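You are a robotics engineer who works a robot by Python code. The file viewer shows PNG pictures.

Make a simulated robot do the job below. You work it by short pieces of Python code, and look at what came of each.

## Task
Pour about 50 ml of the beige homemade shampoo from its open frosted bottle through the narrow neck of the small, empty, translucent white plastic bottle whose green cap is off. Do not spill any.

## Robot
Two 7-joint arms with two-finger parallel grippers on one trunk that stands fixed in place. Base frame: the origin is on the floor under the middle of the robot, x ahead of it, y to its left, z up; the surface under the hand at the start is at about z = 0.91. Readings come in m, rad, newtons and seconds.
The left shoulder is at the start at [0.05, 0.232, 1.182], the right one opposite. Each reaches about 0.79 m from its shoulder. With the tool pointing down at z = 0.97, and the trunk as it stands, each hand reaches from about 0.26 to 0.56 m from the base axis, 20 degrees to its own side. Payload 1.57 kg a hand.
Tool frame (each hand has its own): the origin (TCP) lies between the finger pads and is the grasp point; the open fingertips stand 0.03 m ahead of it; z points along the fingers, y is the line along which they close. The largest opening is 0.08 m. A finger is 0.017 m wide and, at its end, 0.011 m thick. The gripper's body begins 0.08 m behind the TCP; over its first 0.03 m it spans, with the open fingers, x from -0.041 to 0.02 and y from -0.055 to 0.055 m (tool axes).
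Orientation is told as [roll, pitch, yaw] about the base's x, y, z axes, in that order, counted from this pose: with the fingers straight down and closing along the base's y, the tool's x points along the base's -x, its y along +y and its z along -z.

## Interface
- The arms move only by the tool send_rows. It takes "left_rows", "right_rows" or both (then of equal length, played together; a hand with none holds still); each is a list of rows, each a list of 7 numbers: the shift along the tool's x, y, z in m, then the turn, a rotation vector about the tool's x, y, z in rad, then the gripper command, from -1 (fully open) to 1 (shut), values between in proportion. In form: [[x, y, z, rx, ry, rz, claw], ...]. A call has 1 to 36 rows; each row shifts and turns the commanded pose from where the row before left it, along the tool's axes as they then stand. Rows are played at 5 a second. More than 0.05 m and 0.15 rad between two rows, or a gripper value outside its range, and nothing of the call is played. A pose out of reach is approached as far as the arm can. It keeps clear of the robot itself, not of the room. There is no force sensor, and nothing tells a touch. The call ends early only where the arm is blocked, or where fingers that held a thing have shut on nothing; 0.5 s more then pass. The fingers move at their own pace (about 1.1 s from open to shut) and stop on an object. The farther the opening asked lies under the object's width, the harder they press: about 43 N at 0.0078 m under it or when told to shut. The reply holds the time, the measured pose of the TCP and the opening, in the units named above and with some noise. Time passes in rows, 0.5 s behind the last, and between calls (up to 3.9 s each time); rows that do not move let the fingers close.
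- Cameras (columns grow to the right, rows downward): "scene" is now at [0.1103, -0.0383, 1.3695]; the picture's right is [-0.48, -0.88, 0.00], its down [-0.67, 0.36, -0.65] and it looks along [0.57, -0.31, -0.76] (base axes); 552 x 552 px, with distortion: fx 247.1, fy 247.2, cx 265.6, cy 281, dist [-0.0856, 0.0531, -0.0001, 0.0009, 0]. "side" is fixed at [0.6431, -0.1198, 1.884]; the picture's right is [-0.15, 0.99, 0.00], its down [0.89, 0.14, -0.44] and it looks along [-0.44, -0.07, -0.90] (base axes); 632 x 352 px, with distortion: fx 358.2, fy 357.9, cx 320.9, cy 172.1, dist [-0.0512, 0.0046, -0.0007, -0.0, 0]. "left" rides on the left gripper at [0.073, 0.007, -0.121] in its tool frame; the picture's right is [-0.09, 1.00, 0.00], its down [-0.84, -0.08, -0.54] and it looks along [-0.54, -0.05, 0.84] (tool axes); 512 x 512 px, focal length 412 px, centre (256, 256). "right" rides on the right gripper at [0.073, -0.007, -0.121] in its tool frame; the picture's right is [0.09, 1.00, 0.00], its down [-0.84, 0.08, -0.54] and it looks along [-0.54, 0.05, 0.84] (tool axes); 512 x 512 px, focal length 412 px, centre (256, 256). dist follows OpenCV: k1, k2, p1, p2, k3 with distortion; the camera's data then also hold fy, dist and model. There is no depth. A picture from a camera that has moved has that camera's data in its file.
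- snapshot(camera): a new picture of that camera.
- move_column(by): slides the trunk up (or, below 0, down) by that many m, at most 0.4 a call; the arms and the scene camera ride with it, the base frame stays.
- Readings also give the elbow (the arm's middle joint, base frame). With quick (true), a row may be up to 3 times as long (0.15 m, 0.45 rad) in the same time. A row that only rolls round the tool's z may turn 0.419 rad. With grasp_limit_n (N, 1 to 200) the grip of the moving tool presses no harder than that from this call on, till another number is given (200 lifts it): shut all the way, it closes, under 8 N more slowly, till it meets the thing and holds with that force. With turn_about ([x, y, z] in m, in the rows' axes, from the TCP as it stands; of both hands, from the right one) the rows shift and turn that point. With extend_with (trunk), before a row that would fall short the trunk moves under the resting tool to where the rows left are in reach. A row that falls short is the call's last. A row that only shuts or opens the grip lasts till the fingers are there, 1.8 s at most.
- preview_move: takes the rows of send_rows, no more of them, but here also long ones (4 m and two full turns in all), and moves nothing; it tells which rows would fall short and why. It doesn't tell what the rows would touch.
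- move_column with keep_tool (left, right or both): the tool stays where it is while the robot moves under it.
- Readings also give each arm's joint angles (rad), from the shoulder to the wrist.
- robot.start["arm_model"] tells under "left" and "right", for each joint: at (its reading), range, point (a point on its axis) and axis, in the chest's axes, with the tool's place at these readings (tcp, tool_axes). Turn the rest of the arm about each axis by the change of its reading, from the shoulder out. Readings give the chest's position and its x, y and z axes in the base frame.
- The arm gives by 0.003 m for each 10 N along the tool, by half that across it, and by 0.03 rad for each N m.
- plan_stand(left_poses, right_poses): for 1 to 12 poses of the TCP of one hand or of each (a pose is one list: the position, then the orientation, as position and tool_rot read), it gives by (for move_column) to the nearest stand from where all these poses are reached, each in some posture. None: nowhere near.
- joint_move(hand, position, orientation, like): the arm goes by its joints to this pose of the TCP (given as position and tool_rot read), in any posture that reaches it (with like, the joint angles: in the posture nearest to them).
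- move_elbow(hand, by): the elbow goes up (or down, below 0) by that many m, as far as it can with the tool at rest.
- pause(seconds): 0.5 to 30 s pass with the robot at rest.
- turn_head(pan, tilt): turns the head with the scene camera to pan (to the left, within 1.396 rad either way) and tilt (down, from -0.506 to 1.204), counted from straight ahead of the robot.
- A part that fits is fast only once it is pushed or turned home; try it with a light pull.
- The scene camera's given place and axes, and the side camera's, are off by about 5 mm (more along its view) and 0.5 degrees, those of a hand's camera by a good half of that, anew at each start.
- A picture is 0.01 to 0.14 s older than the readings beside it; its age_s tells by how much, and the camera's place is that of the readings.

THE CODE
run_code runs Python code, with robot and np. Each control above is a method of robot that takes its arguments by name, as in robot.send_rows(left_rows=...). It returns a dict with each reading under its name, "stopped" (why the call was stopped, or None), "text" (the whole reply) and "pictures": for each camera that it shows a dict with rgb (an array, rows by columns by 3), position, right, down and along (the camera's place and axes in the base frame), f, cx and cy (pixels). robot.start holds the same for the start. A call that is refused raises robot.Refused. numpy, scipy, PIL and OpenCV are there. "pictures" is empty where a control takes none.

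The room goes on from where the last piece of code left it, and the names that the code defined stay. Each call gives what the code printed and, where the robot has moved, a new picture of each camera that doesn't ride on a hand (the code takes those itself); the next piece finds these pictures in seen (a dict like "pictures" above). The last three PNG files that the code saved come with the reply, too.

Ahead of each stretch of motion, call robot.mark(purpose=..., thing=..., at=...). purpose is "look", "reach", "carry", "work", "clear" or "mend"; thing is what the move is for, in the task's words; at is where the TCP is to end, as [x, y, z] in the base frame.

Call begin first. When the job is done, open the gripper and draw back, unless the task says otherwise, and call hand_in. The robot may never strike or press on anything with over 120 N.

Request:
begin()

```text
The code runs in /workdir/runs/start0.
time: 0.0
left_position: [0.2853, -0.0063, 1.3784]
left_tool_rot: [-0.002, 0.0, 0.002]
left_grip_width: 0.0797
left_joint angles: [2.726, 0.017, -1.775, 1.016, -0.456, 2.011, -1.998]
left_elbow: [0.1721, 0.2167, 1.4505]
right_position: [0.2236, -0.3452, 1.3074]
right_tool_rot: [0.0, 0.0, 0.0]
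right_grip_width: 0.0798
right_joint angles: [0.374, 2.327, 0.353, 1.787, -0.599, 2.011, -2.7]
right_elbow: [-0.0098, -0.4395, 1.38]
trunk travel left (down, up): [-0.35, 0.092]
chest position: [-0.0008, 0.0006, 1.1822]
chest axes: [[1.0, 0.0, 0.0], [0.0, 1.0, 0.0], [0.0, 0.0, 1.0]]
head pan, tilt: [-0.499, 0.859]
at 0 s; pictures: scene, side
```

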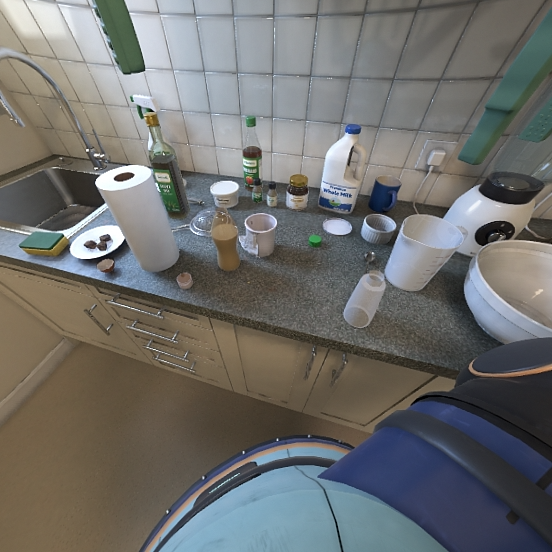

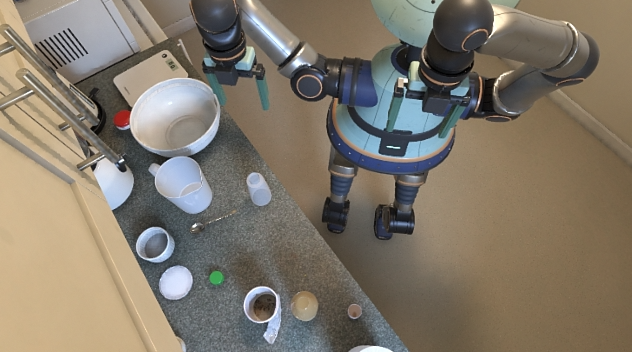

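```python
from PIL import Image
import cv2
print(robot.start.keys())
print(robot.start['arm_model'])
P={}
for c in ['scene','side','left','right']:
    r=robot.snapshot(camera=c)
    P[c]=r['pictures'][c]
    print(c,{k:v for k,v in P[c].items() if k!='rgb'})
def crop(p,box,s,name):
    im=Image.fromarray(p['rgb'] if isinstance(p,dict) else p).crop(box)
    im=im.resize((int(im.width*s),int(im.height*s)),Image.BICUBIC); im.save(name); return im
crop(P['scene'],(160,170,460,350),4,'a.png')
crop(P['side'],(170,150,400,352),4.5,'b.png')
Image.fromarray(np.hstack([P['left']['rgb'],P['right']['rgb']])).save('c.png')
```

```text
dict_keys(['stopped', 'text', 'time', 'left_position', 'left_tool_rot', 'left_grip_width', 'left_joint angles', 'left_elbow', 'right_position', 'right_tool_rot', 'right_grip_width', 'right_joint angles', 'right_elbow', 'trunk travel left (down, up)', 'chest position', 'chest axes', 'head pan, tilt', 'pictures', 'arm_model'])
{'left': {'at': [2.72655, 0.01815, -1.77465, 1.01561, -0.45483, 2.00992, -1.99753], 'range': [[-1.15192, 2.96706], [-0.40143, 2.56563], [-2.56563, 2.56563], [0.03491, 2.51327], [-2.86234, 2.86234], [-2.00713, 2.00713], [-3.00197, 3.00197]], 'point': [[0.05, 0.1677, 0.0], [0.05, 0.2321, 0.0], [0.0856, 0.2337, 0.0808], [0.1726, 0.2179, 0.2681], [0.2117, 0.1535, 0.3233], [0.2846, -0.0059, 0.406], [0.2845, -0.006, 0.351]], 'axis': [[0.0, -1.0, 0.0], [-0.9151, 0.0, 0.4032], [-0.4031, -0.0182, -0.915], [0.8947, 0.2024, -0.3982], [-0.376, 0.8225, -0.4268], [0.9097, 0.4153, -0.0011], [0.0002, 0.0021, 1.0]], 'slides': [False, False, False, False, False, False, False], 'tcp': [0.2845, -0.0063, 0.196], 'tool_axes': [[-1.0, -0.0015, 0.0002], [-0.0015, 1.0, -0.0021], [-0.0002, -0.0021, -1.0]]}, 'right': {'at': [0.37298, 2.32635, 0.35291, 1.78739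, -0.599, 2.00992, -2.69933], 'range': [[-1.15192, 2.96706], [-0.40143, 2.56563], [-2.56563, 2.56563], [0.03491, 2.51327], [-2.86234, 2.86234], [-2.00713, 2.00713], [-3.00197, 3.00197]], 'point': [[0.05, -0.1677, 0.0], [0.05, -0.2321, 0.0], [0.0279, -0.2964, 0.0564], [-0.0079, -0.4417, 0.1996], [0.0651, -0.4195, 0.2533], [0.2236, -0.3444, 0.3358], [0.2236, -0.3444, 0.2808]], 'axis': [[0.0, -1.0, 0.0], [-0.9313, 0.0, -0.3643], [-0.2498, -0.7279, 0.6386], [-0.5707, 0.6435, 0.5102], [0.8177, 0.3879, 0.4254], [-0.4286, 0.9035, -0.0001], [0.0002, 0.0, -1.0]], 'slides': [False, False, False, False, False, False, False], 'tcp': [0.2236, -0.3443, 0.1258], 'tool_axes': [[-1.0, -0.0006, -0.0002], [-0.0006, 1.0, 0.0], [0.0002, 0.0, -1.0]]}}
scene {'position': array([ 0.1103, -0.0383,  1.3695]), 'right': array([-0.4788, -0.8779,  0.    ]), 'down': array([-0.665 ,  0.3626, -0.653 ]), 'along': array([ 0.5733, -0.3126, -0.7574]), 'f': 247.1, 'cx': 265.6, 'cy': 281.0, 'fy': 247.2, 'dist': array([-0.0856,  0.0531, -0.0001,  0.0009,  0.    ]), 'model': 'radial', 'age_s': 0.043}
side {'position': array([ 0.6431, -0.1198,  1.884 ]), 'right': array([-0.1527,  0.9883,  0.    ]), 'down': array([ 0.8871,  0.1371, -0.4408]), 'along': array([-0.4357, -0.0673, -0.8976]), 'f': 358.2, 'cx': 320.9, 'cy': 172.1, 'fy': 357.9, 'dist': array([-0.0512,  0.0046, -0.0007, -0.    ,  0.    ]), 'model': 'radial', 'age_s': 0.063}
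left {'position': array([ 2.118e-01, -3.000e-04,  1.498e+00]), 'right': array([ 0.0889,  0.9961, -0.0034]), 'down': array([ 0.8361, -0.0728,  0.5436]), 'along': array([ 0.5412, -0.0512, -0.8393]), 'f': 412.5, 'cx': 256.0, 'cy': 256.0, 'age_s': 0.046}
right {'position': array([ 0.1505, -0.3532,  1.4295]), 'right': array([-9.360e-02,  9.956e-01, -1.000e-04]), 'down': array([0.8362, 0.0787, 0.5426]), 'along': array([ 0.5403,  0.0508, -0.8399]), 'f': 412.5, 'cx': 256.0, 'cy': 256.0, 'age_s': 0.044}
at 0 s; pictures: a.png, b.png, c.png
```

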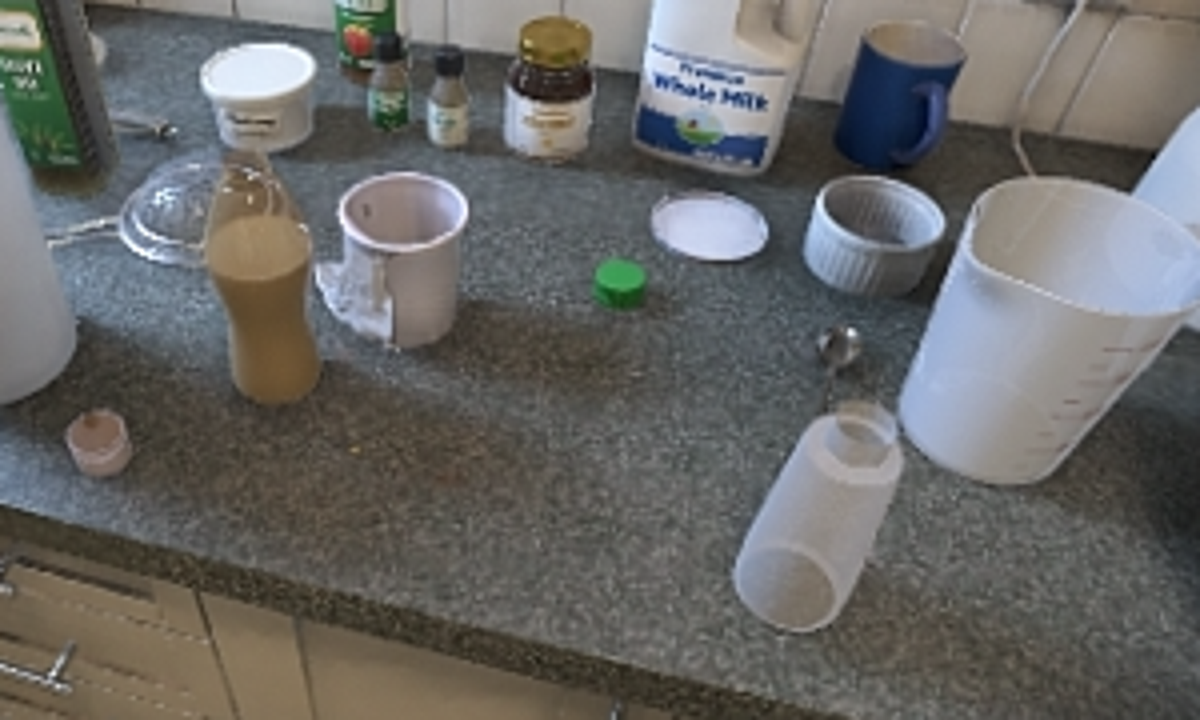

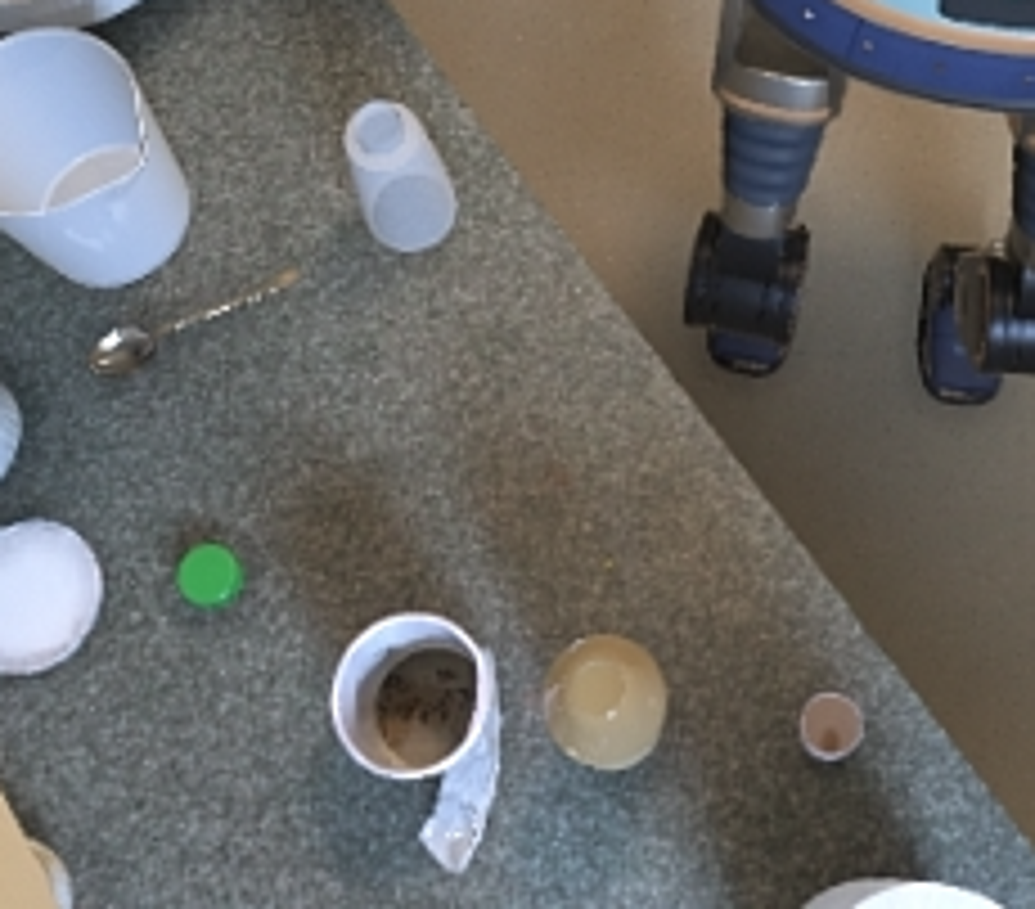

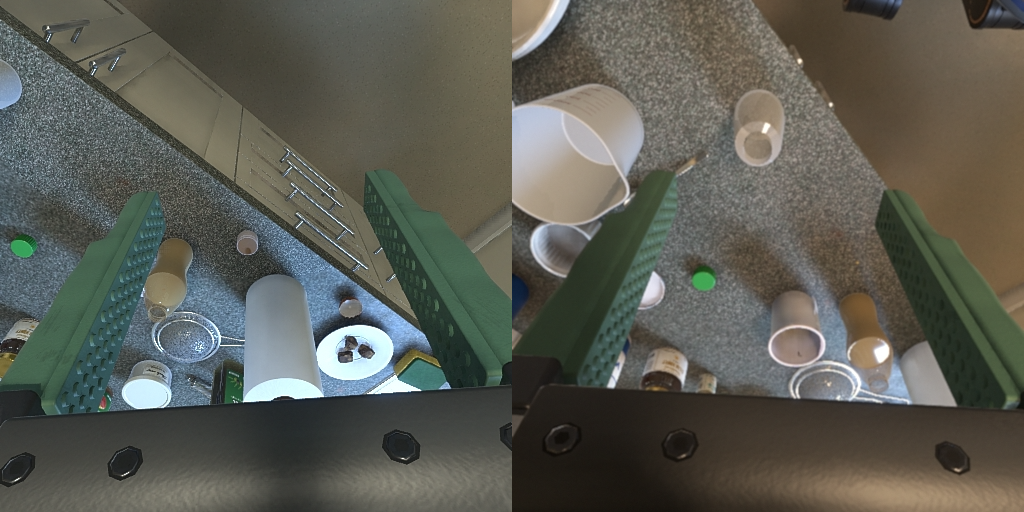

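```python
def snap(c,n=1):
    ims=[]
    for i in range(n):
        r=robot.snapshot(camera=c); p=r['pictures'][c]; ims.append(p['rgb'].astype(float))
    p=dict(p); p['rgb']=np.clip(np.mean(ims,0)+.5,0,255).astype(np.uint8); p['std']=np.std(ims,0).mean()
    return p
for c in ['scene','side','left','right']:
    P[c]=snap(c,6); print(c,P[c]['std'],P[c]['position'])
print(robot.snapshot(camera='left')['text'])
def ray(p,u,v):
    if 'dist' in p:
        K=np.array([[p['f'],0,p['cx']],[0,p['fy'],p['cy']],[0,0,1.]])
        x,y=cv2.undistortPoints(np.array([[[u,v]]],float),K,np.array(p['dist'],float))[0,0]
    else: x=(u-p['cx'])/p['f']; y=(v-p['cy'])/p['f']
    d=p['right']*x+p['down']*y+p['along']; return np.array(p['position']),d/np.linalg.norm(d)
def proj(p,X):
    X=np.atleast_2d(X)-p['position']
    x=X@p['right']/(X@p['along']); y=X@p['down']/(X@p['along'])
    if 'dist' in p:
        k1,k2,p1,p2,k3=p['dist']; r2=x*x+y*y; g=1+k1*r2+k2*r2*r2+k3*r2**3
        x,y=x*g+2*p1*x*y+p2*(r2+2*x*x), y*g+p1*(r2+2*y*y)+2*p2*x*y
    return np.stack([p['f']*x+p['cx'],p.get('fy',p['f'])*y+p['cy']],1)
def onz(p,u,v,z):
    o,d=ray(p,u,v); return o+d*(z-o[2])/d[2]
def tri(obs):
    A=np.zeros((3,3));b=np.zeros(3)
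    for p,u,v in obs:
        o,d=ray(p,u,v);M=np.eye(3)-np.outer(d,d);A+=M;b+=M@o
    X=np.linalg.solve(A,b); return X,[np.round(proj(p,X)[0]-[u,v],1) for p,u,v in obs]
from PIL import ImageDraw
def zoom(p,box,s,grid=10,gain=1.,pts=None):
    rgb=p['rgb'] if isinstance(p,dict) else p
    im=Image.fromarray(np.clip(rgb.astype(float)*gain,0,255).astype(np.uint8)).crop(box)
    im=im.resize((int(im.width*s),int(im.height*s)),Image.BICUBIC); d=ImageDraw.Draw(im)
    if grid:
        for u in range((box[0]//grid+1)*grid,box[2],grid):
            x=(u-box[0]+.5)*s; d.line([x,0,x,8],fill='yellow'); d.text((x-8,9),str(u),fill='yellow')
        for v in range((box[1]//grid+1)*grid,box[3],grid):
            y=(v-box[1]+.5)*s; d.line([0,y,8,y],fill='yellow'); d.text((9,y-5),str(v),fill='yellow')
    if pts is not None:
        for u,v in pts:
            x=(u-box[0]+.5)*s;y=(v-box[1]+.5)*s; d.ellipse([x-.8,y-.8,x+.8,y+.8],fill='red')
    return im
def hcat(ims,name):
    W=sum(i.width for i in ims);H=max(i.height for i in ims);o=Image.new('RGB',(W,H));x=0
    for i in ims:o.paste(i,(x,0));x+=i.width
    o.save(name)
hcat([zoom(P['scene'],(200,195,255,280),10),zoom(P['left'],(135,230,200,335),8),zoom(P['right'],(320,285,395,400),7)],'a.png')
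hcat([zoom(P['scene'],(335,260,395,335),10),zoom(P['side'],(238,163,280,215),12),zoom(P['right'],(212,80,282,175),8)],'b.png')
hcat([zoom(P['side'],(283,283,328,328),12),zoom(P['side'],(200,262,232,294),12),zoom(P['scene'],(300,226,332,258),12)],'c.png')
```

```text
scene 0.6613491173822851 [ 0.1103 -0.0383  1.3695]
side 0.6881151502213327 [ 0.6431 -0.1198  1.884 ]
left 3.6188547286932145 [ 2.118e-01 -3.000e-04  1.498e+00]
right 3.6555867229759116 [ 0.1505 -0.3532  1.4295]
taken
at 0 s; pictures: a.png, b.png, c.png
```

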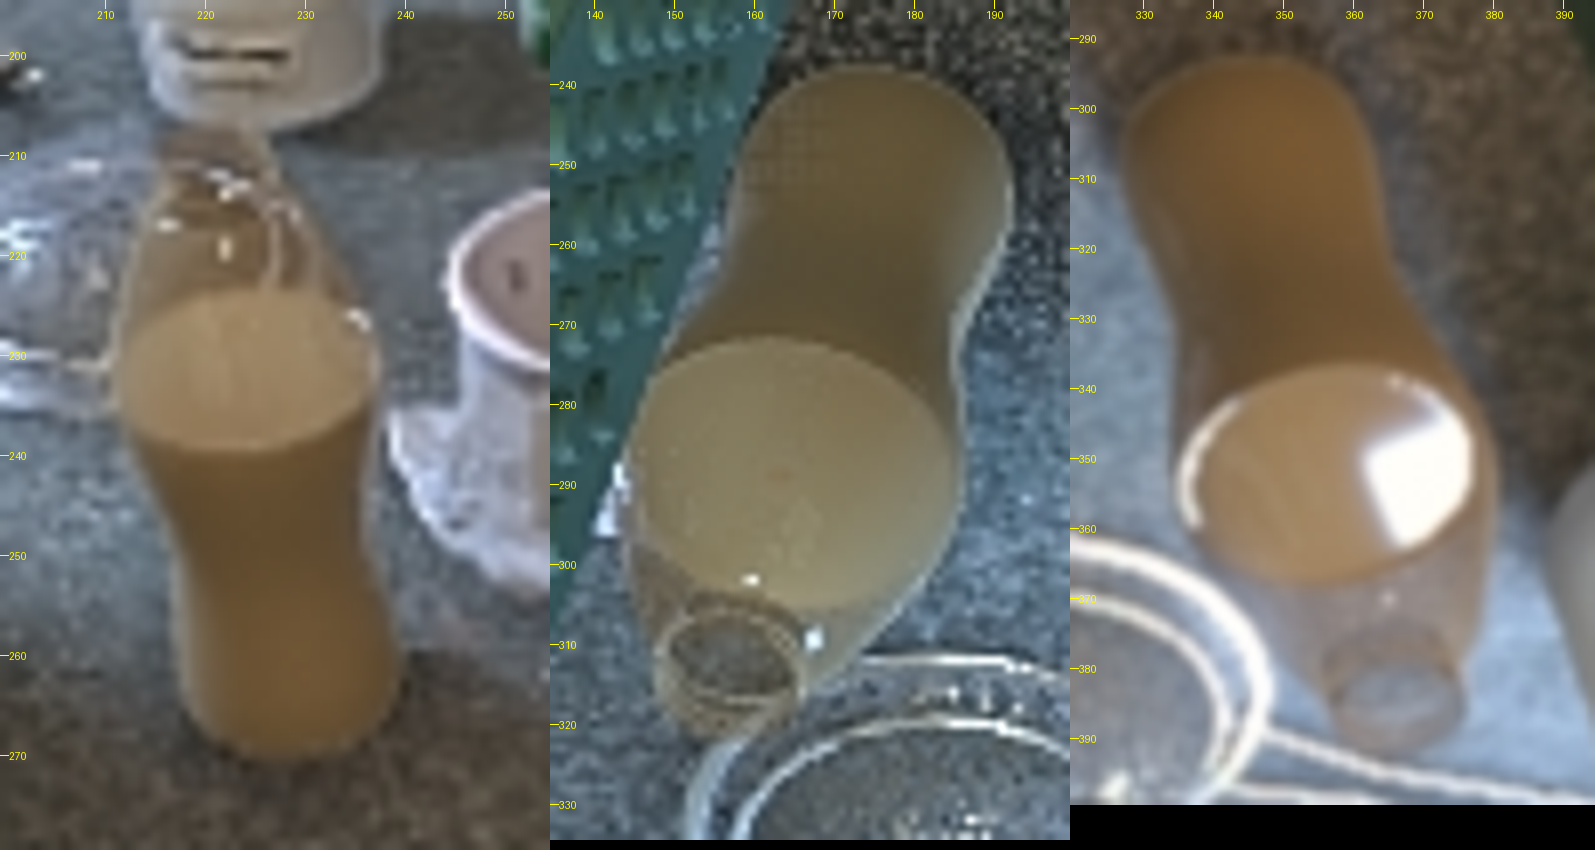

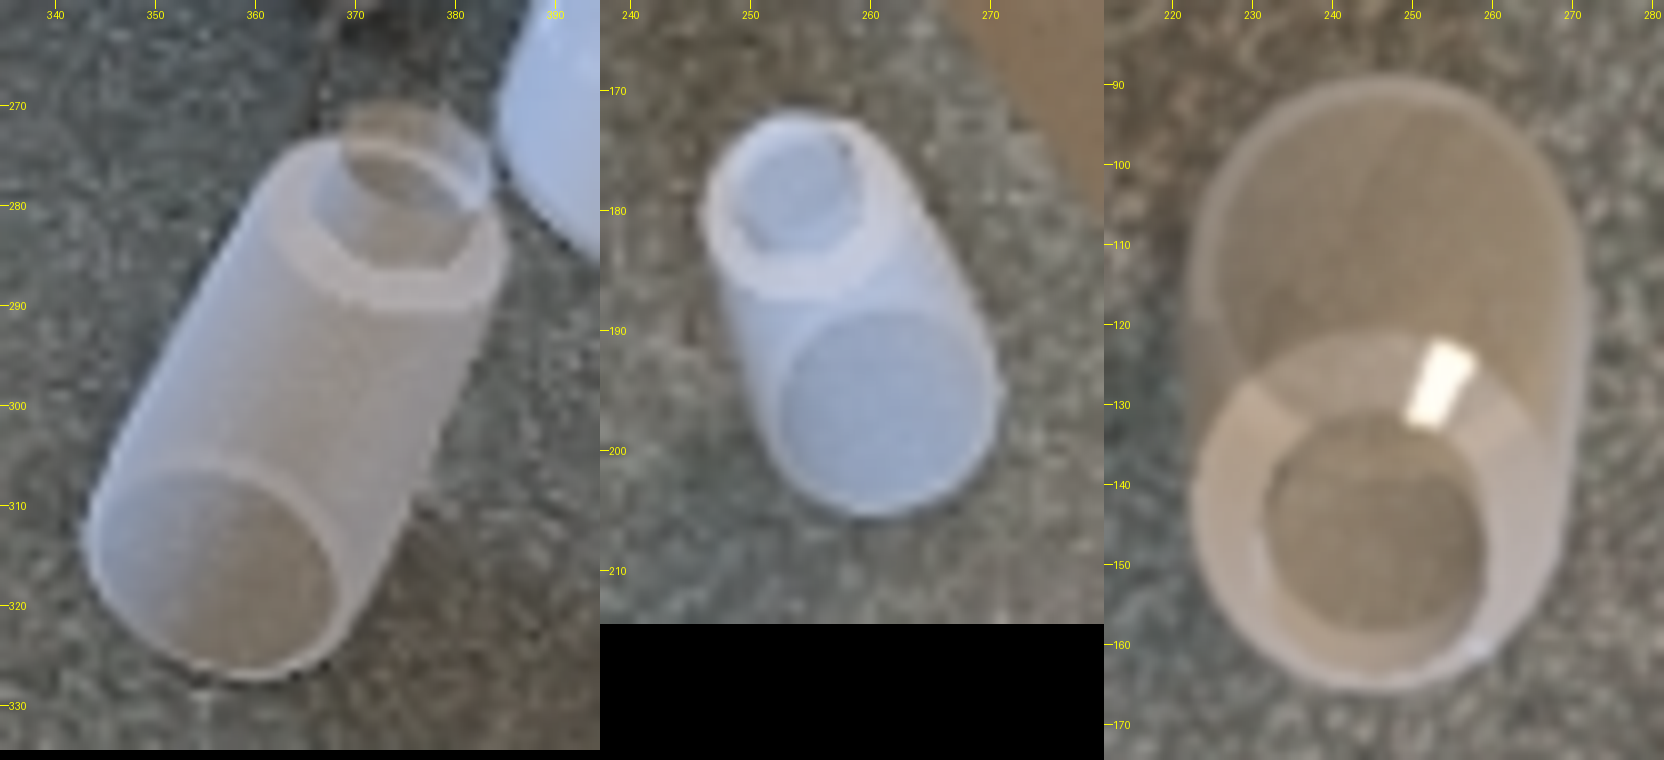

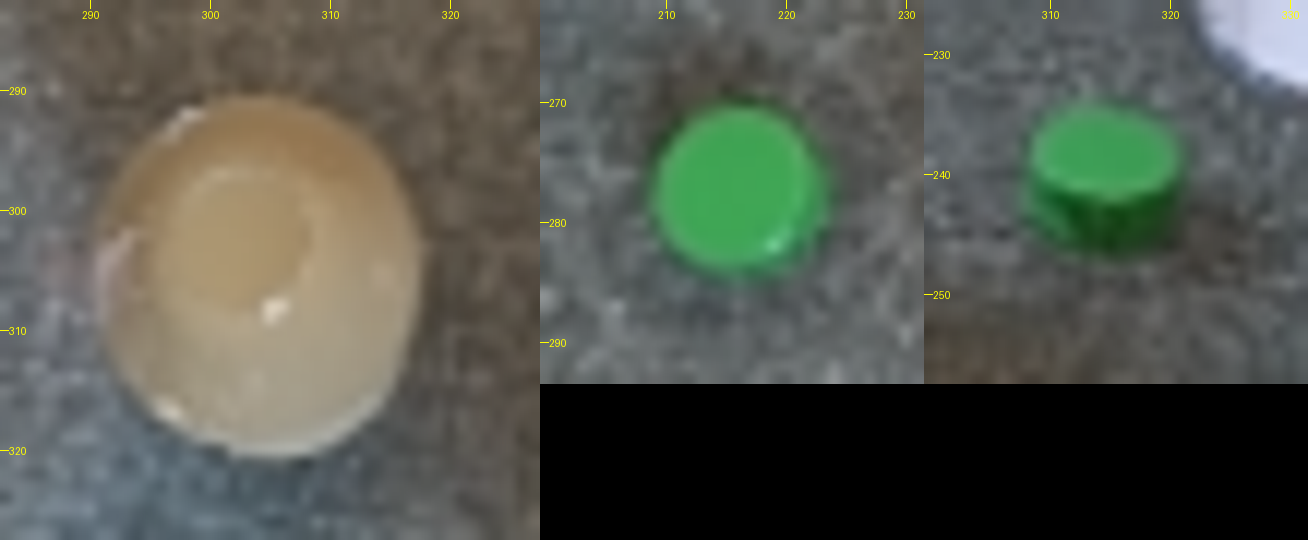

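```python
S,D,L,R=P['scene'],P['side'],P['left'],P['right']
print('liquid surf',tri([(S,223.7,231.5),(L,164.5,288.5),(R,356.5,352)]))
print('src mouth',tri([(S,220.7,209.8),(L,156.7,315.2),(R,366.5,386.5),(D,302,302.5)]))
print('tgt bottom',tri([(S,356,316.5),(D,261.5,196.7),(R,247,113.5)]))
print('tgt mouth',tri([(S,376.3,275.3),(D,253.2,177.5),(R,245,152)]))
print('tgt neck base',tri([(S,374,280.5),(D,254,179),(R,245.3,144.7)]))
hcat([zoom(L,(0,225,50,270),10),zoom(R,(170,255,215,300),10),zoom(L,(228,222,268,262),10)],'a.png')
hcat([zoom(S,(170,265,200,297),12),zoom(D,(340,297,370,327),12),zoom(L,(0,50,50,120),8)],'b.png')
zoom(D,(0,0,632,352),2.5,grid=50).save('c.png')
```

```text
liquid surf (array([ 0.56871275, -0.17169772,  1.00977613]), [array([-1.7, -0.9]), array([-1.1, -1.8]), array([-1.1, -0.4])])
src mouth (array([ 0.56600013, -0.17167753,  1.07168428]), [array([-1.9, -1.5]), array([-2.5, -2.4]), array([-1. , -1.1]), array([0.6, 0.6])])
tgt bottom (array([ 0.27567681, -0.3531887 ,  0.90942149]), [array([-1.4, -1.1]), array([-0. , -0.2]), array([-0.5, -2.7])])
tgt mouth (array([ 0.27736327, -0.35324291,  1.04492548]), [array([-1.9, -1.7]), array([ 0.3, -0.2]), array([-1.5, -4.1])])
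tgt neck base (array([ 0.27565877, -0.3534467 ,  1.03128265]), [array([-1.3, -1.3]), array([ 0.5, -0.1]), array([-1.5, -3. ])])
at 0 s; pictures: a.png, b.png, c.png
```

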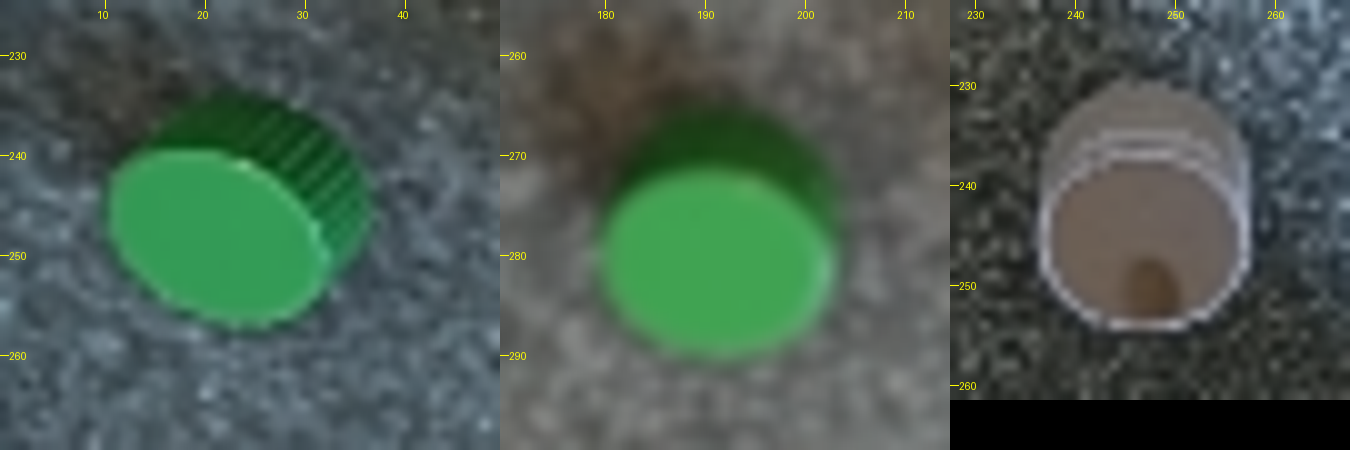

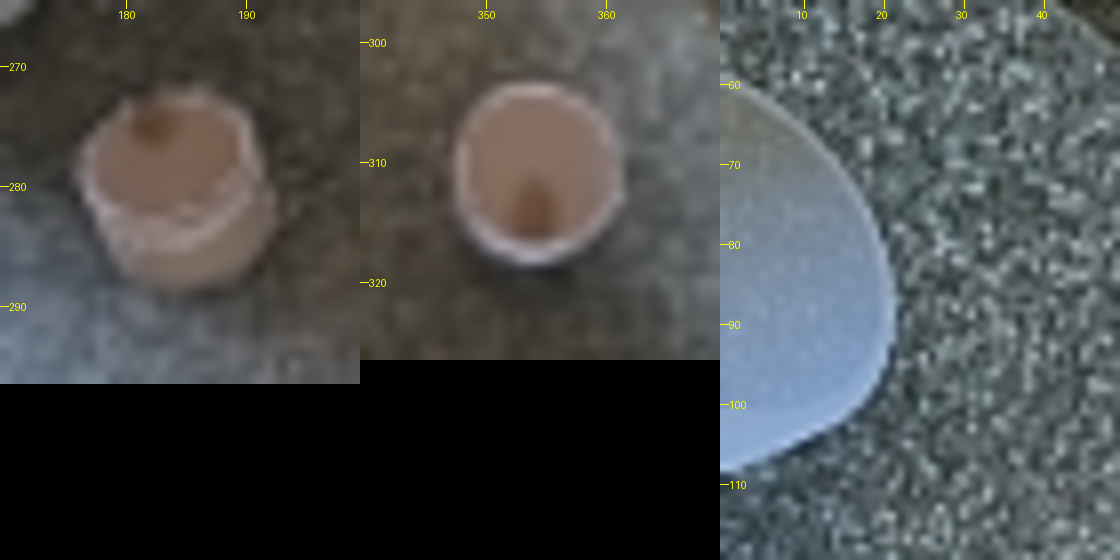

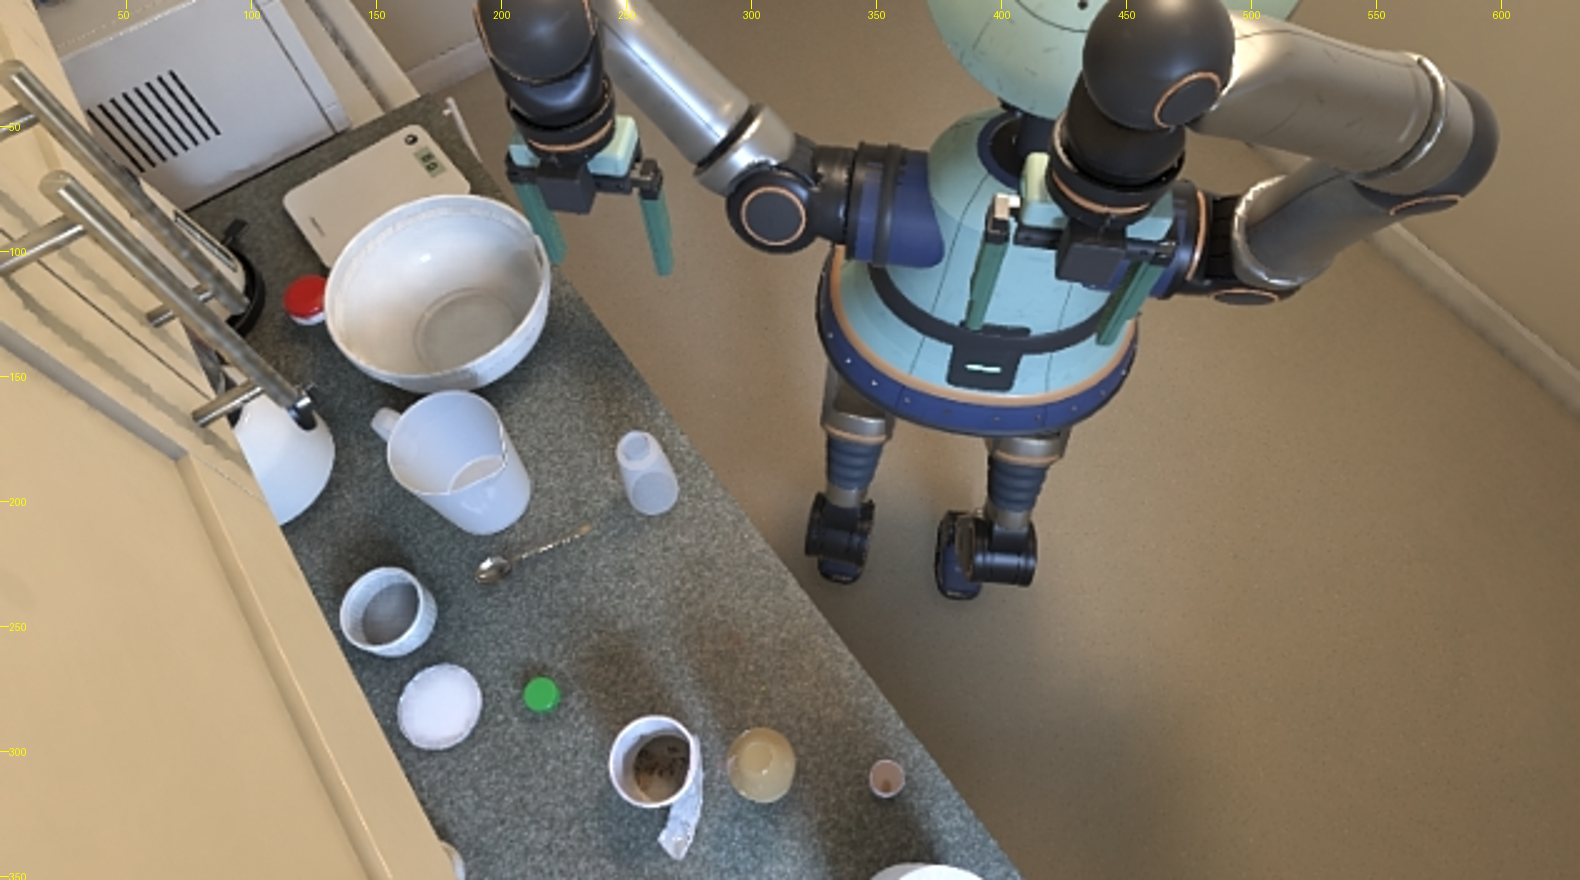

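```python
from scipy.optimize import least_squares
from scipy.spatial.transform import Rotation as Rot
obs={'green':{'scene':(314.6,238.2),'side':(215.5,277),'left':(21.2,248.3),'right':(191.2,281)},
'pink':{'scene':(183.6,277.6),'side':(354.3,310.7),'left':(246.8,245.7)},
'liq':{'scene':(223.7,231.5),'left':(164.5,288.5),'right':(356.5,352)},
'smouth':{'scene':(220.7,209.8),'left':(156.7,315.2),'right':(366.5,386.5),'side':(302,302.5)},
'tbot':{'scene':(356,316.5),'side':(261.5,196.7),'right':(247,113.5)},
'tneck':{'scene':(374,280.5),'side':(254,179),'right':(245.3,144.7)},
'tmouth':{'scene':(376.3,275.3),'side':(253.2,177.5),'right':(245,152)}}
cams=['scene','side','left','right']; names=list(obs)
def adj(p,d):
    q=dict(p); Rm=Rot.from_rotvec(d[3:]).as_matrix(); B=np.stack([p['right'],p['down'],p['along']],1)
    q['position']=p['position']+B@d[:3]; B2=B@Rm
    q['right'],q['down'],q['along']=B2.T; return q
def res(x):
    r=[];C={c:adj(P[c],x[6*i:6*i+6]) for i,c in enumerate(cams)}
    for i,c in enumerate(cams):
        k=1 if i<2 else .6
        r+=list(x[6*i:6*i+3]/(np.array([.003,.003,.005])*k))+list(x[6*i+3:6*i+6]/(.006*k))
    X=x[24:].reshape(-1,3)
    for n,Xi in zip(names,X):
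        for c,uv in obs[n].items(): r+=list((proj(C[c],Xi)[0]-uv)/.4)
    r+=list((X[2,:2]-X[3,:2])/.0005)+list((X[4,:2]-X[5,:2])/.0005)+list((X[4,:2]-X[6,:2])/.0005)
    return np.array(r)
x0=np.r_[np.zeros(24),np.concatenate([tri([(P[c],*uv) for c,uv in obs[n].items()])[0] for n in names])]
s=least_squares(res,x0,x_scale=.001);print(s.cost)
np.set_printoptions(precision=4,suppress=True,linewidth=150)
CD={c:s.x[6*i:6*i+6] for i,c in enumerate(cams)};print(CD)
for n,X in zip(names,s.x[24:].reshape(-1,3)):print(n,X)
C={c:adj(P[c],CD[c]) for c in cams}
S,D,L,R=[C[c] for c in cams]
print('edge',onz(D,270,168,.91),onz(D,408,350,.91),onz(D,222,108,.91))
print('towel top',tri([(S,124,177),(L,284,401)]),'base',onz(S,158,257,.91),onz(S,179,252,.91),onz(S,160,271,.91))
print('cup top',tri([(S,261,222.5),(D,261.5,304.5),(R,284.5,346)]))
print('jug top',tri([(S,432,231),(D,178,177)]), 'spout',tri([(S,403,222),(D,202,185),(R,117,200)]))
print('bowl rim pts',[onz(D,u,v,1.02) for u,v in [(220,115),(175,156),(130,120),(180,78),(205,145)]])
# top-down maps
def ortho(p,z,x0=-.1,x1=.85,y0=-.85,y1=.2,res=.0015):
    xs=np.arange(x1,x0,-res);ys=np.arange(y1,y0,-res);Y,X=np.meshgrid(ys,xs)
    uv=proj(p,np.stack([X.ravel(),Y.ravel(),np.full(X.size,z)],1)).astype(np.float32)
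    return cv2.remap(p['rgb'],uv[:,0].reshape(X.shape),uv[:,1].reshape(X.shape),cv2.INTER_CUBIC)
Image.fromarray(np.hstack([ortho(D,.91),ortho(S,.91)])).save('a.png')
```

```text
11.831216319596146
{'scene': array([-0.0031, -0.0027,  0.0017,  0.0039, -0.0042, -0.0021]), 'side': array([ 0.0021,  0.0008,  0.0003, -0.0017, -0.0007,  0.0003]), 'left': array([-0.0008, -0.0006, -0.0018,  0.0019, -0.0008,  0.0028]), 'right': array([-0.0006, -0.0008,  0.0004, -0.0025,  0.0015,  0.0005])}
green [ 0.5269 -0.4153  0.929 ]
pink [ 0.5532 -0.0487  0.9323]
liq [ 0.5671 -0.1707  1.0133]
smouth [ 0.5671 -0.1705  1.073 ]
tbot [ 0.2795 -0.3517  0.9105]
tneck [ 0.2791 -0.3517  1.0318]
tmouth [ 0.2803 -0.3515  1.0468]
edge [ 0.1829 -0.3464  0.91  ] [0.6235 0.0958 0.91  ] [-0.012  -0.5535  0.91  ]
towel top (array([ 0.6733, -0.0087,  1.1414]), [array([-0.8,  0.4]), array([-1.3,  0.3])]) base [ 0.6843 -0.0078  0.91  ] [ 0.6758 -0.0649  0.91  ] [ 0.6278 -0.0011  0.91  ]
cup top (array([ 0.5786, -0.2712,  0.9979]), [array([-0.8, -0.1]), array([-0.7, -0.4]), array([ 0. , -0.6])])
jug top (array([ 0.3122, -0.5435,  1.054 ]), [array([-0.5,  0.1]), array([-0.2, -0.3])]) spout (array([ 0.3333, -0.4647,  1.082 ]), [array([0.8, 3.3]), array([-0.7, -1.1]), array([1.5, 8.1])])
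bowl rim pts [array([ 0.0872, -0.5031,  1.02  ]), array([ 0.2388, -0.5896,  1.02  ]), array([ 0.1433, -0.7633,  1.02  ]), array([-0.0299, -0.6672,  1.02  ]), array([ 0.1921, -0.5168,  1.02  ])]
at 0 s; pictures: a.png
```

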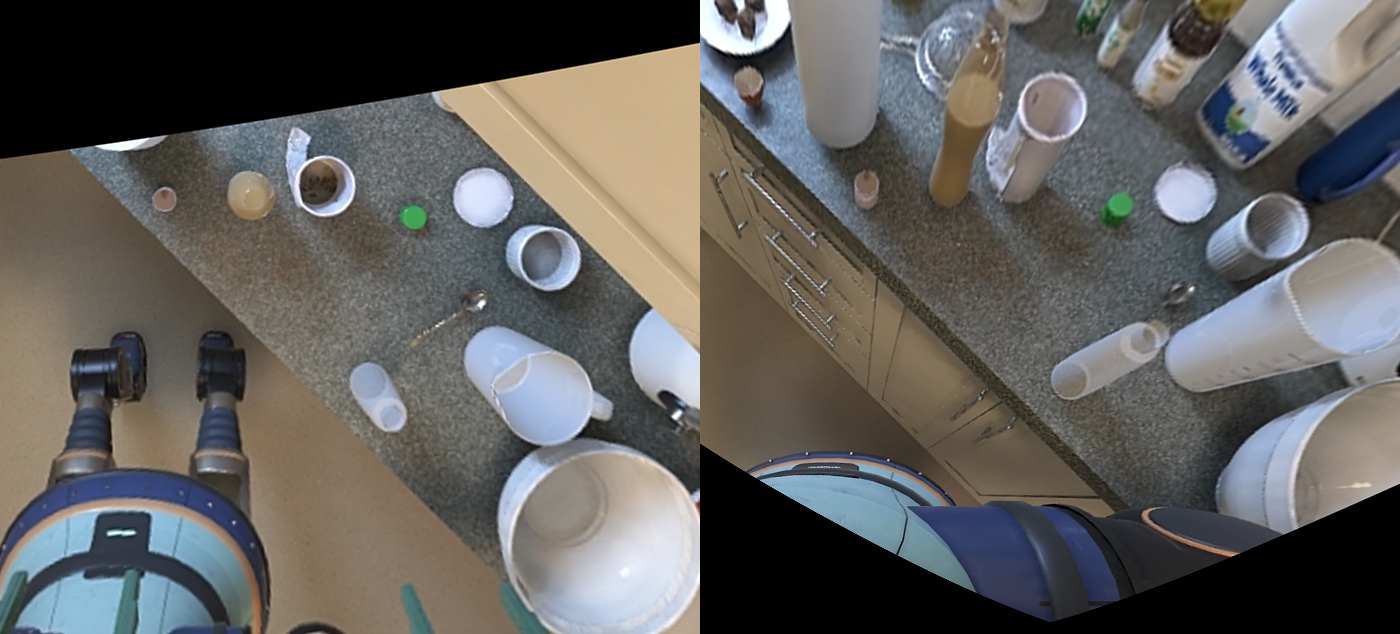

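```python
def zp(pts,box,s,off): return [(box[0]+(x-off)/s-.5,box[1]+y/s-.5) for x,y in pts]
sl=zp([(870,63),(950,82),(1000,135),(1015,200),(1003,255),(975,300),(958,345),(962,390),(968,450),(962,510),(930,575),(880,630),(830,680),(803,705),(655,670),(640,610),(625,540),(622,470),(640,400),(680,335),(718,285),(730,220),(742,150),(790,88)],(135,230),8,550)
sr=zp([(1250,52),(1320,72),(1365,125),(1382,190),(1395,260),(1440,330),(1485,400),(1502,470),(1497,550),(1485,630),(1470,700),(1325,700),(1270,650),(1215,580),(1178,510),(1170,420),(1168,330),(1140,250),(1118,170),(1140,100)],(320,285),7,1070)
ss=zp([(160,155),(150,195),(125,260),(108,340),(110,400),(135,470),(165,540),(172,600),(175,670),(195,730),(280,764),(370,735),(405,665),(395,610),(365,545),(365,480),(378,410),(378,345),(340,270),(295,200),(275,150)],(200,195),10,0)
SRC=np.array([.5671,-.1706]);TGT=np.array([.2796,-.3516])
zs=np.arange(.91,1.08,.005)
def env(p,pts,c,zs):
    out=[]
    for u,v in pts:
        o,d=ray(p,u,v);X=o+np.outer((zs-o[2])/d[2],d);out.append(np.linalg.norm(X[:,:2]-c,axis=1))
    return np.array(out)
for p,pts in [(L,sl),(R,sr),(S,ss)]:
    e=env(p,pts,SRC,zs); print(np.round(e.min(0)*1000,1))
# circles
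def rad(p,pts,c,z): return np.round([np.linalg.norm(onz(p,u,v,z)[:2]-c)*1000 for u,v in pts],1)
print('liq r',rad(L,zp([(632,470),(770,336),(955,490),(805,608)],(135,230),8,550),SRC,1.0133))
print('mouth r',rad(L,zp([(656,680),(735,742),(802,690)],(135,230),8,550),SRC,1.073))
print('t bottom inner',rad(R,zp([(1390,97),(1212,265),(1565,275)],(212,80),8,1104),TGT,.912),rad(S,zp([(95,545),(190,468),(338,600),(250,673)],(335,260),10,0),TGT,.912))
print('t shoulder',rad(R,zp([(1192,510),(1380,330),(1565,515),(1375,692)],(212,80),8,1104),TGT,1.026))
print('t neck',rad(R,zp([(1263,520),(1375,410),(1489,530),(1375,633)],(212,80),8,1104),TGT,1.0318))
tr=zp([(1390,73),(1250,130),(1188,250),(1182,340),(1188,450),(1192,530),(1565,540),(1580,430),(1592,310),(1580,220),(1520,125)],(212,80),8,1104)
ts=zp([(82,545),(100,480),(160,360),(230,235),(275,160),(507,260),(470,370),(420,500),(370,600),(330,655),(250,683),(140,635)],(335,260),10,0)
for p,pts in [(R,tr),(S,ts)]:
    e=env(p,pts,TGT,zs); print(np.round(e.min(0)*1000,1))
```

```text
[27.2 28.3 28.8 28.3 27.5 26.2 25.3 24.9 25.  24.4 23.8 23.8 24.3 25.1 26.3 27.3 27.8 28.5 29.8 30.2 30.2 30.7 29.5 28.8 27.4 25.6 24.4 22.7 20.2
 18.4 17.4 14.5 12.5 11.9 13.2]
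[26.7 28.6 28.9 29.7 28.5 27.6 27.5 28.1 27.3 26.  25.5 25.3 25.8 27.3 29.4 29.7 29.1 29.4 30.6 32.5 32.  31.4 31.7 29.5 27.8 27.2 25.9 22.5 20.4
 19.5 15.1 12.5 12.7 13.4 15.5]
[27.4 29.5 30.1 29.7 28.8 28.5 28.4 26.5 24.1 22.9 23.1 24.7 25.8 24.9 24.9 26.2 28.7 29.8 29.7 30.7 32.  31.6 31.4 30.1 28.  25.4 24.6 23.3 21.2
 17.5 16.1 14.5 12.6 11.  14.5]
liq r [29.4 30.7 30.1 32.4]
mouth r [11.6 12.5 13. ]
t bottom inner [26.  27.1 26.7] [26.2 26.8 26.9 26.7]
t shoulder [22.6 22.3 23.5 23.1]
t neck [13.5 14.4 14.1 13.2]
[29.  30.  30.4 30.4 30.2 30.1 29.9 29.4 29.  28.7 28.4 28.2 28.  27.5 27.1 26.4 25.8 25.3 24.8 24.5 24.2 24.  23.5 22.9 22.4 22.  21.7 21.5 21.5
 21.6 21.9 22.2 22.7 23.3 24. ]
[25.1 28.6 29.9 29.7 29.9 30.7 31.9 33.4 31.9 30.4 29.  28.1 27.8 28.3 29.4 31.  28.4 26.5 25.4 25.2 24.8 25.2 25.3 22.9 21.6 21.4 22.5 24.8 27.8
 31.4 35.5 39.8 44.4 49.  53.8]
at 0 s; pictures: none, as the robot has not moved
```

```python
pz=np.array([0,10,20,30,40,50,60,70,80,90,100,105,110,120,130,140,148,153,163])*1e-3
pr=np.array([27,29.3,28.5,26.5,24.8,24,24.5,26.3,28.5,30.3,31.5,31.5,31,28,25,20.5,16,12.6,12.5])*1e-3
zz=np.arange(.002,.163,.0002);rr=np.interp(zz,pz,pr)-.001
V0=(np.pi*rr[zz<.1033]**2).sum()*.0002*1e6;print('V0',V0,'tot',(np.pi*rr**2).sum()*200)
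def vhold(th,head=0):
    # liquid where z cos - s sin < H cos - r sin + head ; s toward lip side
    s0=((zz-.163)*np.cos(th)+.0115*np.sin(th)-head)/np.sin(th);t=np.clip(s0/rr,-1,1)
    return (rr**2*(np.arccos(t)-t*np.sqrt(1-t*t))).sum()*200
for a in range(56,92,2):print(a,[round(V0-vhold(np.radians(a),h)) for h in (0,.002,.005,.01)])
AM=robot.start['arm_model']
def fk(h,q,cz=1.1822):
    m=AM[h];Rm=np.eye(3);t=np.zeros(3);pts=[]
    for i in range(7):
        p=np.array(m['point'][i]);a=np.array(m['axis'][i]);a=a/np.linalg.norm(a)
        pts.append(Rm@p+t+[0,0,cz]);Ri=Rot.from_rotvec(a*(q[i]-m['at'][i])).as_matrix()
        t=t+Rm@(p-Ri@p);Rm=Rm@Ri
    return Rm@np.array(m['tcp'])+t+[0,0,cz],Rm@np.array(m['tool_axes']).T,np.array(pts)
def ik(h,p,Rm,q0,cz=1.1822,w=.003):
    rg=np.array(AM[h]['range']);q0=np.clip(q0,rg[:,0]+1e-3,rg[:,1]-1e-3)
    def f(q):
        a,b,_=fk(h,q,cz);return np.r_[a-p,.3*Rot.from_matrix(b@Rm.T).as_rotvec(),w*(q-q0)]
    s=least_squares(f,q0,bounds=(rg[:,0],rg[:,1]));return s.x,np.linalg.norm(s.fun[:6])
R0=np.diag([-1.,1,-1])
def rpy2R(r):return Rot.from_euler('xyz',r).as_matrix()@R0
def R2rpy(Rm):return Rot.from_matrix(Rm@R0.T).as_euler('xyz')
def side_R(head,pitch,roll=0):
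    h,p=np.radians([head,pitch]);z=np.array([np.cos(h)*np.cos(p),np.sin(h)*np.cos(p),-np.sin(p)])
    x=np.array([np.cos(h)*np.sin(p),np.sin(h)*np.sin(p),np.cos(p)])
    return np.stack([x,np.cross(z,x),z],1)@Rot.from_rotvec([0,0,np.radians(roll)]).as_matrix()
rng=np.random.default_rng(0)
Rg=side_R(-58,15);pg=np.r_[SRC,.962]
rg=np.array(AM['left']['range'])
for i in range(14):
    q0=rng.uniform(rg[:,0],rg[:,1]) if i else np.array(AM['left']['at'])
    q,e=ik('left',pg,Rg,q0)
    if e<.002 or i==0:print(np.round(q,2),round(e,4),fk('left',q)[2][3])
```

```text
V0 222.58192548594465 tot 317.2961524188535
56 [-76, -80, -86, -92]
58 [-72, -77, -84, -91]
60 [-68, -73, -81, -90]
62 [-63, -69, -77, -88]
64 [-57, -64, -73, -86]
66 [-51, -59, -68, -82]
68 [-44, -52, -63, -78]
70 [-37, -45, -57, -74]
72 [-28, -37, -50, -68]
74 [-18, -28, -42, -62]
76 [-4, -16, -32, -55]
78 [15, 1, -19, -46]
80 [36, 22, 0, -33]
82 [59, 44, 21, -15]
84 [83, 68, 44, 6]
86 [106, 91, 68, 29]
88 [129, 114, 91, 52]
90 [151, 137, 115, 76]
[ 1.27  0.11 -1.71  1.22 -0.16 -0.14 -1.6 ] 0.0001 [0.331  0.2448 1.0927]
[ 1.36  0.09 -1.84  1.22 -0.57 -0.17 -1.05] 0.0002 [0.3372 0.2402 1.1145]
[ 0.53 -0.4  -0.27  1.22 -2.45  0.81 -0.89] 0.0002 [0.2024 0.1121 0.9598]
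[ 0.53 -0.4  -0.27  1.21 -2.45  0.81 -0.89] 0.0003 [0.2025 0.1121 0.9598]
[ 0.71 -0.09 -0.76  1.22 -2.25  0.55 -0.48] 0.0001 [0.2506 0.1905 0.9697]
[ 0.53 -0.4  -0.27  1.22 -2.45  0.81 -0.89] 0.0002 [0.2023 0.112  0.9597]
[ 0.57 -0.29 -0.44  1.22 -2.37  0.73 -0.75] 0.0002 [0.2173 0.1407 0.9569]
[ 1.29  0.11 -1.73  1.21  2.86  0.14  1.68] 0.0007 [0.3322 0.2442 1.0965]
[ 0.98  0.08 -1.24  1.22 -2.26  0.28  0.04] 0.0003 [0.2981 0.2371 1.0224]
at 0 s; pictures: none, as the robot has not moved
```

```python
ZG=.961
def pour_pose(head,pitch,tilt,lip):
    h=np.radians(head);a=np.array([np.cos(h),np.sin(h),0]);rt=np.array([np.sin(h),-np.cos(h),0])
    T=Rot.from_rotvec(a*np.radians(tilt)).as_matrix()
    return np.array(lip)-T@(np.array([0,0,1.073-ZG])+rt*.0122),T@side_R(head,pitch)
for pitch in (10,20):
  for head in (-45,-60,-75,-90,-105):
    q,e=ik('left',np.r_[SRC,ZG],side_R(-58,pitch),np.array(AM['left']['at']));qs=[q]
    for tilt in (0,30,60,75,85):
        p,Rm=pour_pose(head,pitch,tilt,np.r_[TGT,1.06]+(np.array([.08,.04,.08])*max(0,60-tilt)/60))
        q,e=ik('left',p,Rm,q)
    print(pitch,head,np.round(qs[0],2),np.round(q,2),round(e,4),'elb',fk('left',q)[2][3],'wr',fk('left',q)[2][5],'tcp',p)
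```

```text
10 -45 [ 1.11  0.11 -1.51  1.19 -0.27 -0.09 -1.71] [ 1.39 -0.4  -1.87  1.64 -0.19 -1.48 -2.84] 0.0 elb [0.3083 0.0995 1.1294] wr [ 0.1874 -0.1514  1.0655] tcp [ 0.3592 -0.272   1.0624]
10 -60 [ 1.11  0.11 -1.51  1.19 -0.27 -0.09 -1.71] [ 1.6  -0.35 -1.98  1.61 -0.19 -1.12 -2.59] 0.0 elb [0.3208 0.1148 1.1814] wr [ 0.2423 -0.1343  1.0655] tcp [ 0.3771 -0.2953  1.0624]
10 -75 [ 1.11  0.11 -1.51  1.19 -0.27 -0.09 -1.71] [ 1.63 -0.31 -2.02  1.47 -0.44 -0.73 -2.36] 0.0 elb [0.3248 0.1245 1.1888] wr [ 0.2998 -0.1321  1.0656] tcp [ 0.3884 -0.3224  1.0624]
10 -90 [ 1.11  0.11 -1.51  1.19 -0.27 -0.09 -1.71] [ 1.28 -0.26 -1.66  1.21 -0.98 -0.14 -2.33] 0.0 elb [0.317  0.1361 1.1011] wr [ 0.356  -0.1448  1.0656] tcp [ 0.3922 -0.3516  1.0624]
10 -105 [ 1.11  0.11 -1.51  1.19 -0.27 -0.09 -1.71] [ 1.15 -0.4  -1.39  0.87 -0.58  0.42 -3.  ] 0.0084 elb [0.2916 0.0989 1.0773] wr [ 0.402  -0.1644  1.068 ] tcp [ 0.3884 -0.3808  1.0624]
20 -45 [ 1.42  0.08 -1.88  1.22 -0.03 -0.15 -1.52] [ 1.21 -0.4  -1.78  1.61 -0.31 -1.58 -3.  ] 0.0199 elb [0.2948 0.0991 1.0848] wr [ 0.179  -0.1614  1.0653] tcp [ 0.3592 -0.272   1.0624]
20 -60 [ 1.42  0.08 -1.88  1.22 -0.03 -0.15 -1.52] [ 1.44 -0.4  -1.87  1.56 -0.16 -1.29 -2.81] 0.0 elb [0.3106 0.0995 1.1421] wr [ 0.2166 -0.1601  1.0686] tcp [ 0.3771 -0.2953  1.0624]
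20 -75 [ 1.42  0.08 -1.88  1.22 -0.03 -0.15 -1.52] [ 1.66 -0.4  -2.03  1.48 -0.2  -0.94 -2.48] 0.0 elb [0.3138 0.1006 1.1976] wr [ 0.2683 -0.1503  1.0686] tcp [ 0.3884 -0.3224  1.0624]
20 -90 [ 1.42  0.08 -1.88  1.22 -0.03 -0.15 -1.52] [ 1.66 -0.4  -2.07  1.3  -0.56 -0.59 -2.15] 0.0 elb [0.314  0.1009 1.1971] wr [ 0.3208 -0.1542  1.0687] tcp [ 0.3922 -0.3516  1.0624]
20 -105 [ 1.42  0.08 -1.88  1.22 -0.03 -0.15 -1.52] [ 1.14 -0.38 -1.45  1.   -0.82  0.14 -2.73] 0.0 elb [0.2924 0.1032 1.0738] wr [ 0.3704 -0.1716  1.0686] tcp [ 0.3884 -0.3808  1.0624]
at 0 s; pictures: none, as the robot has not moved
```

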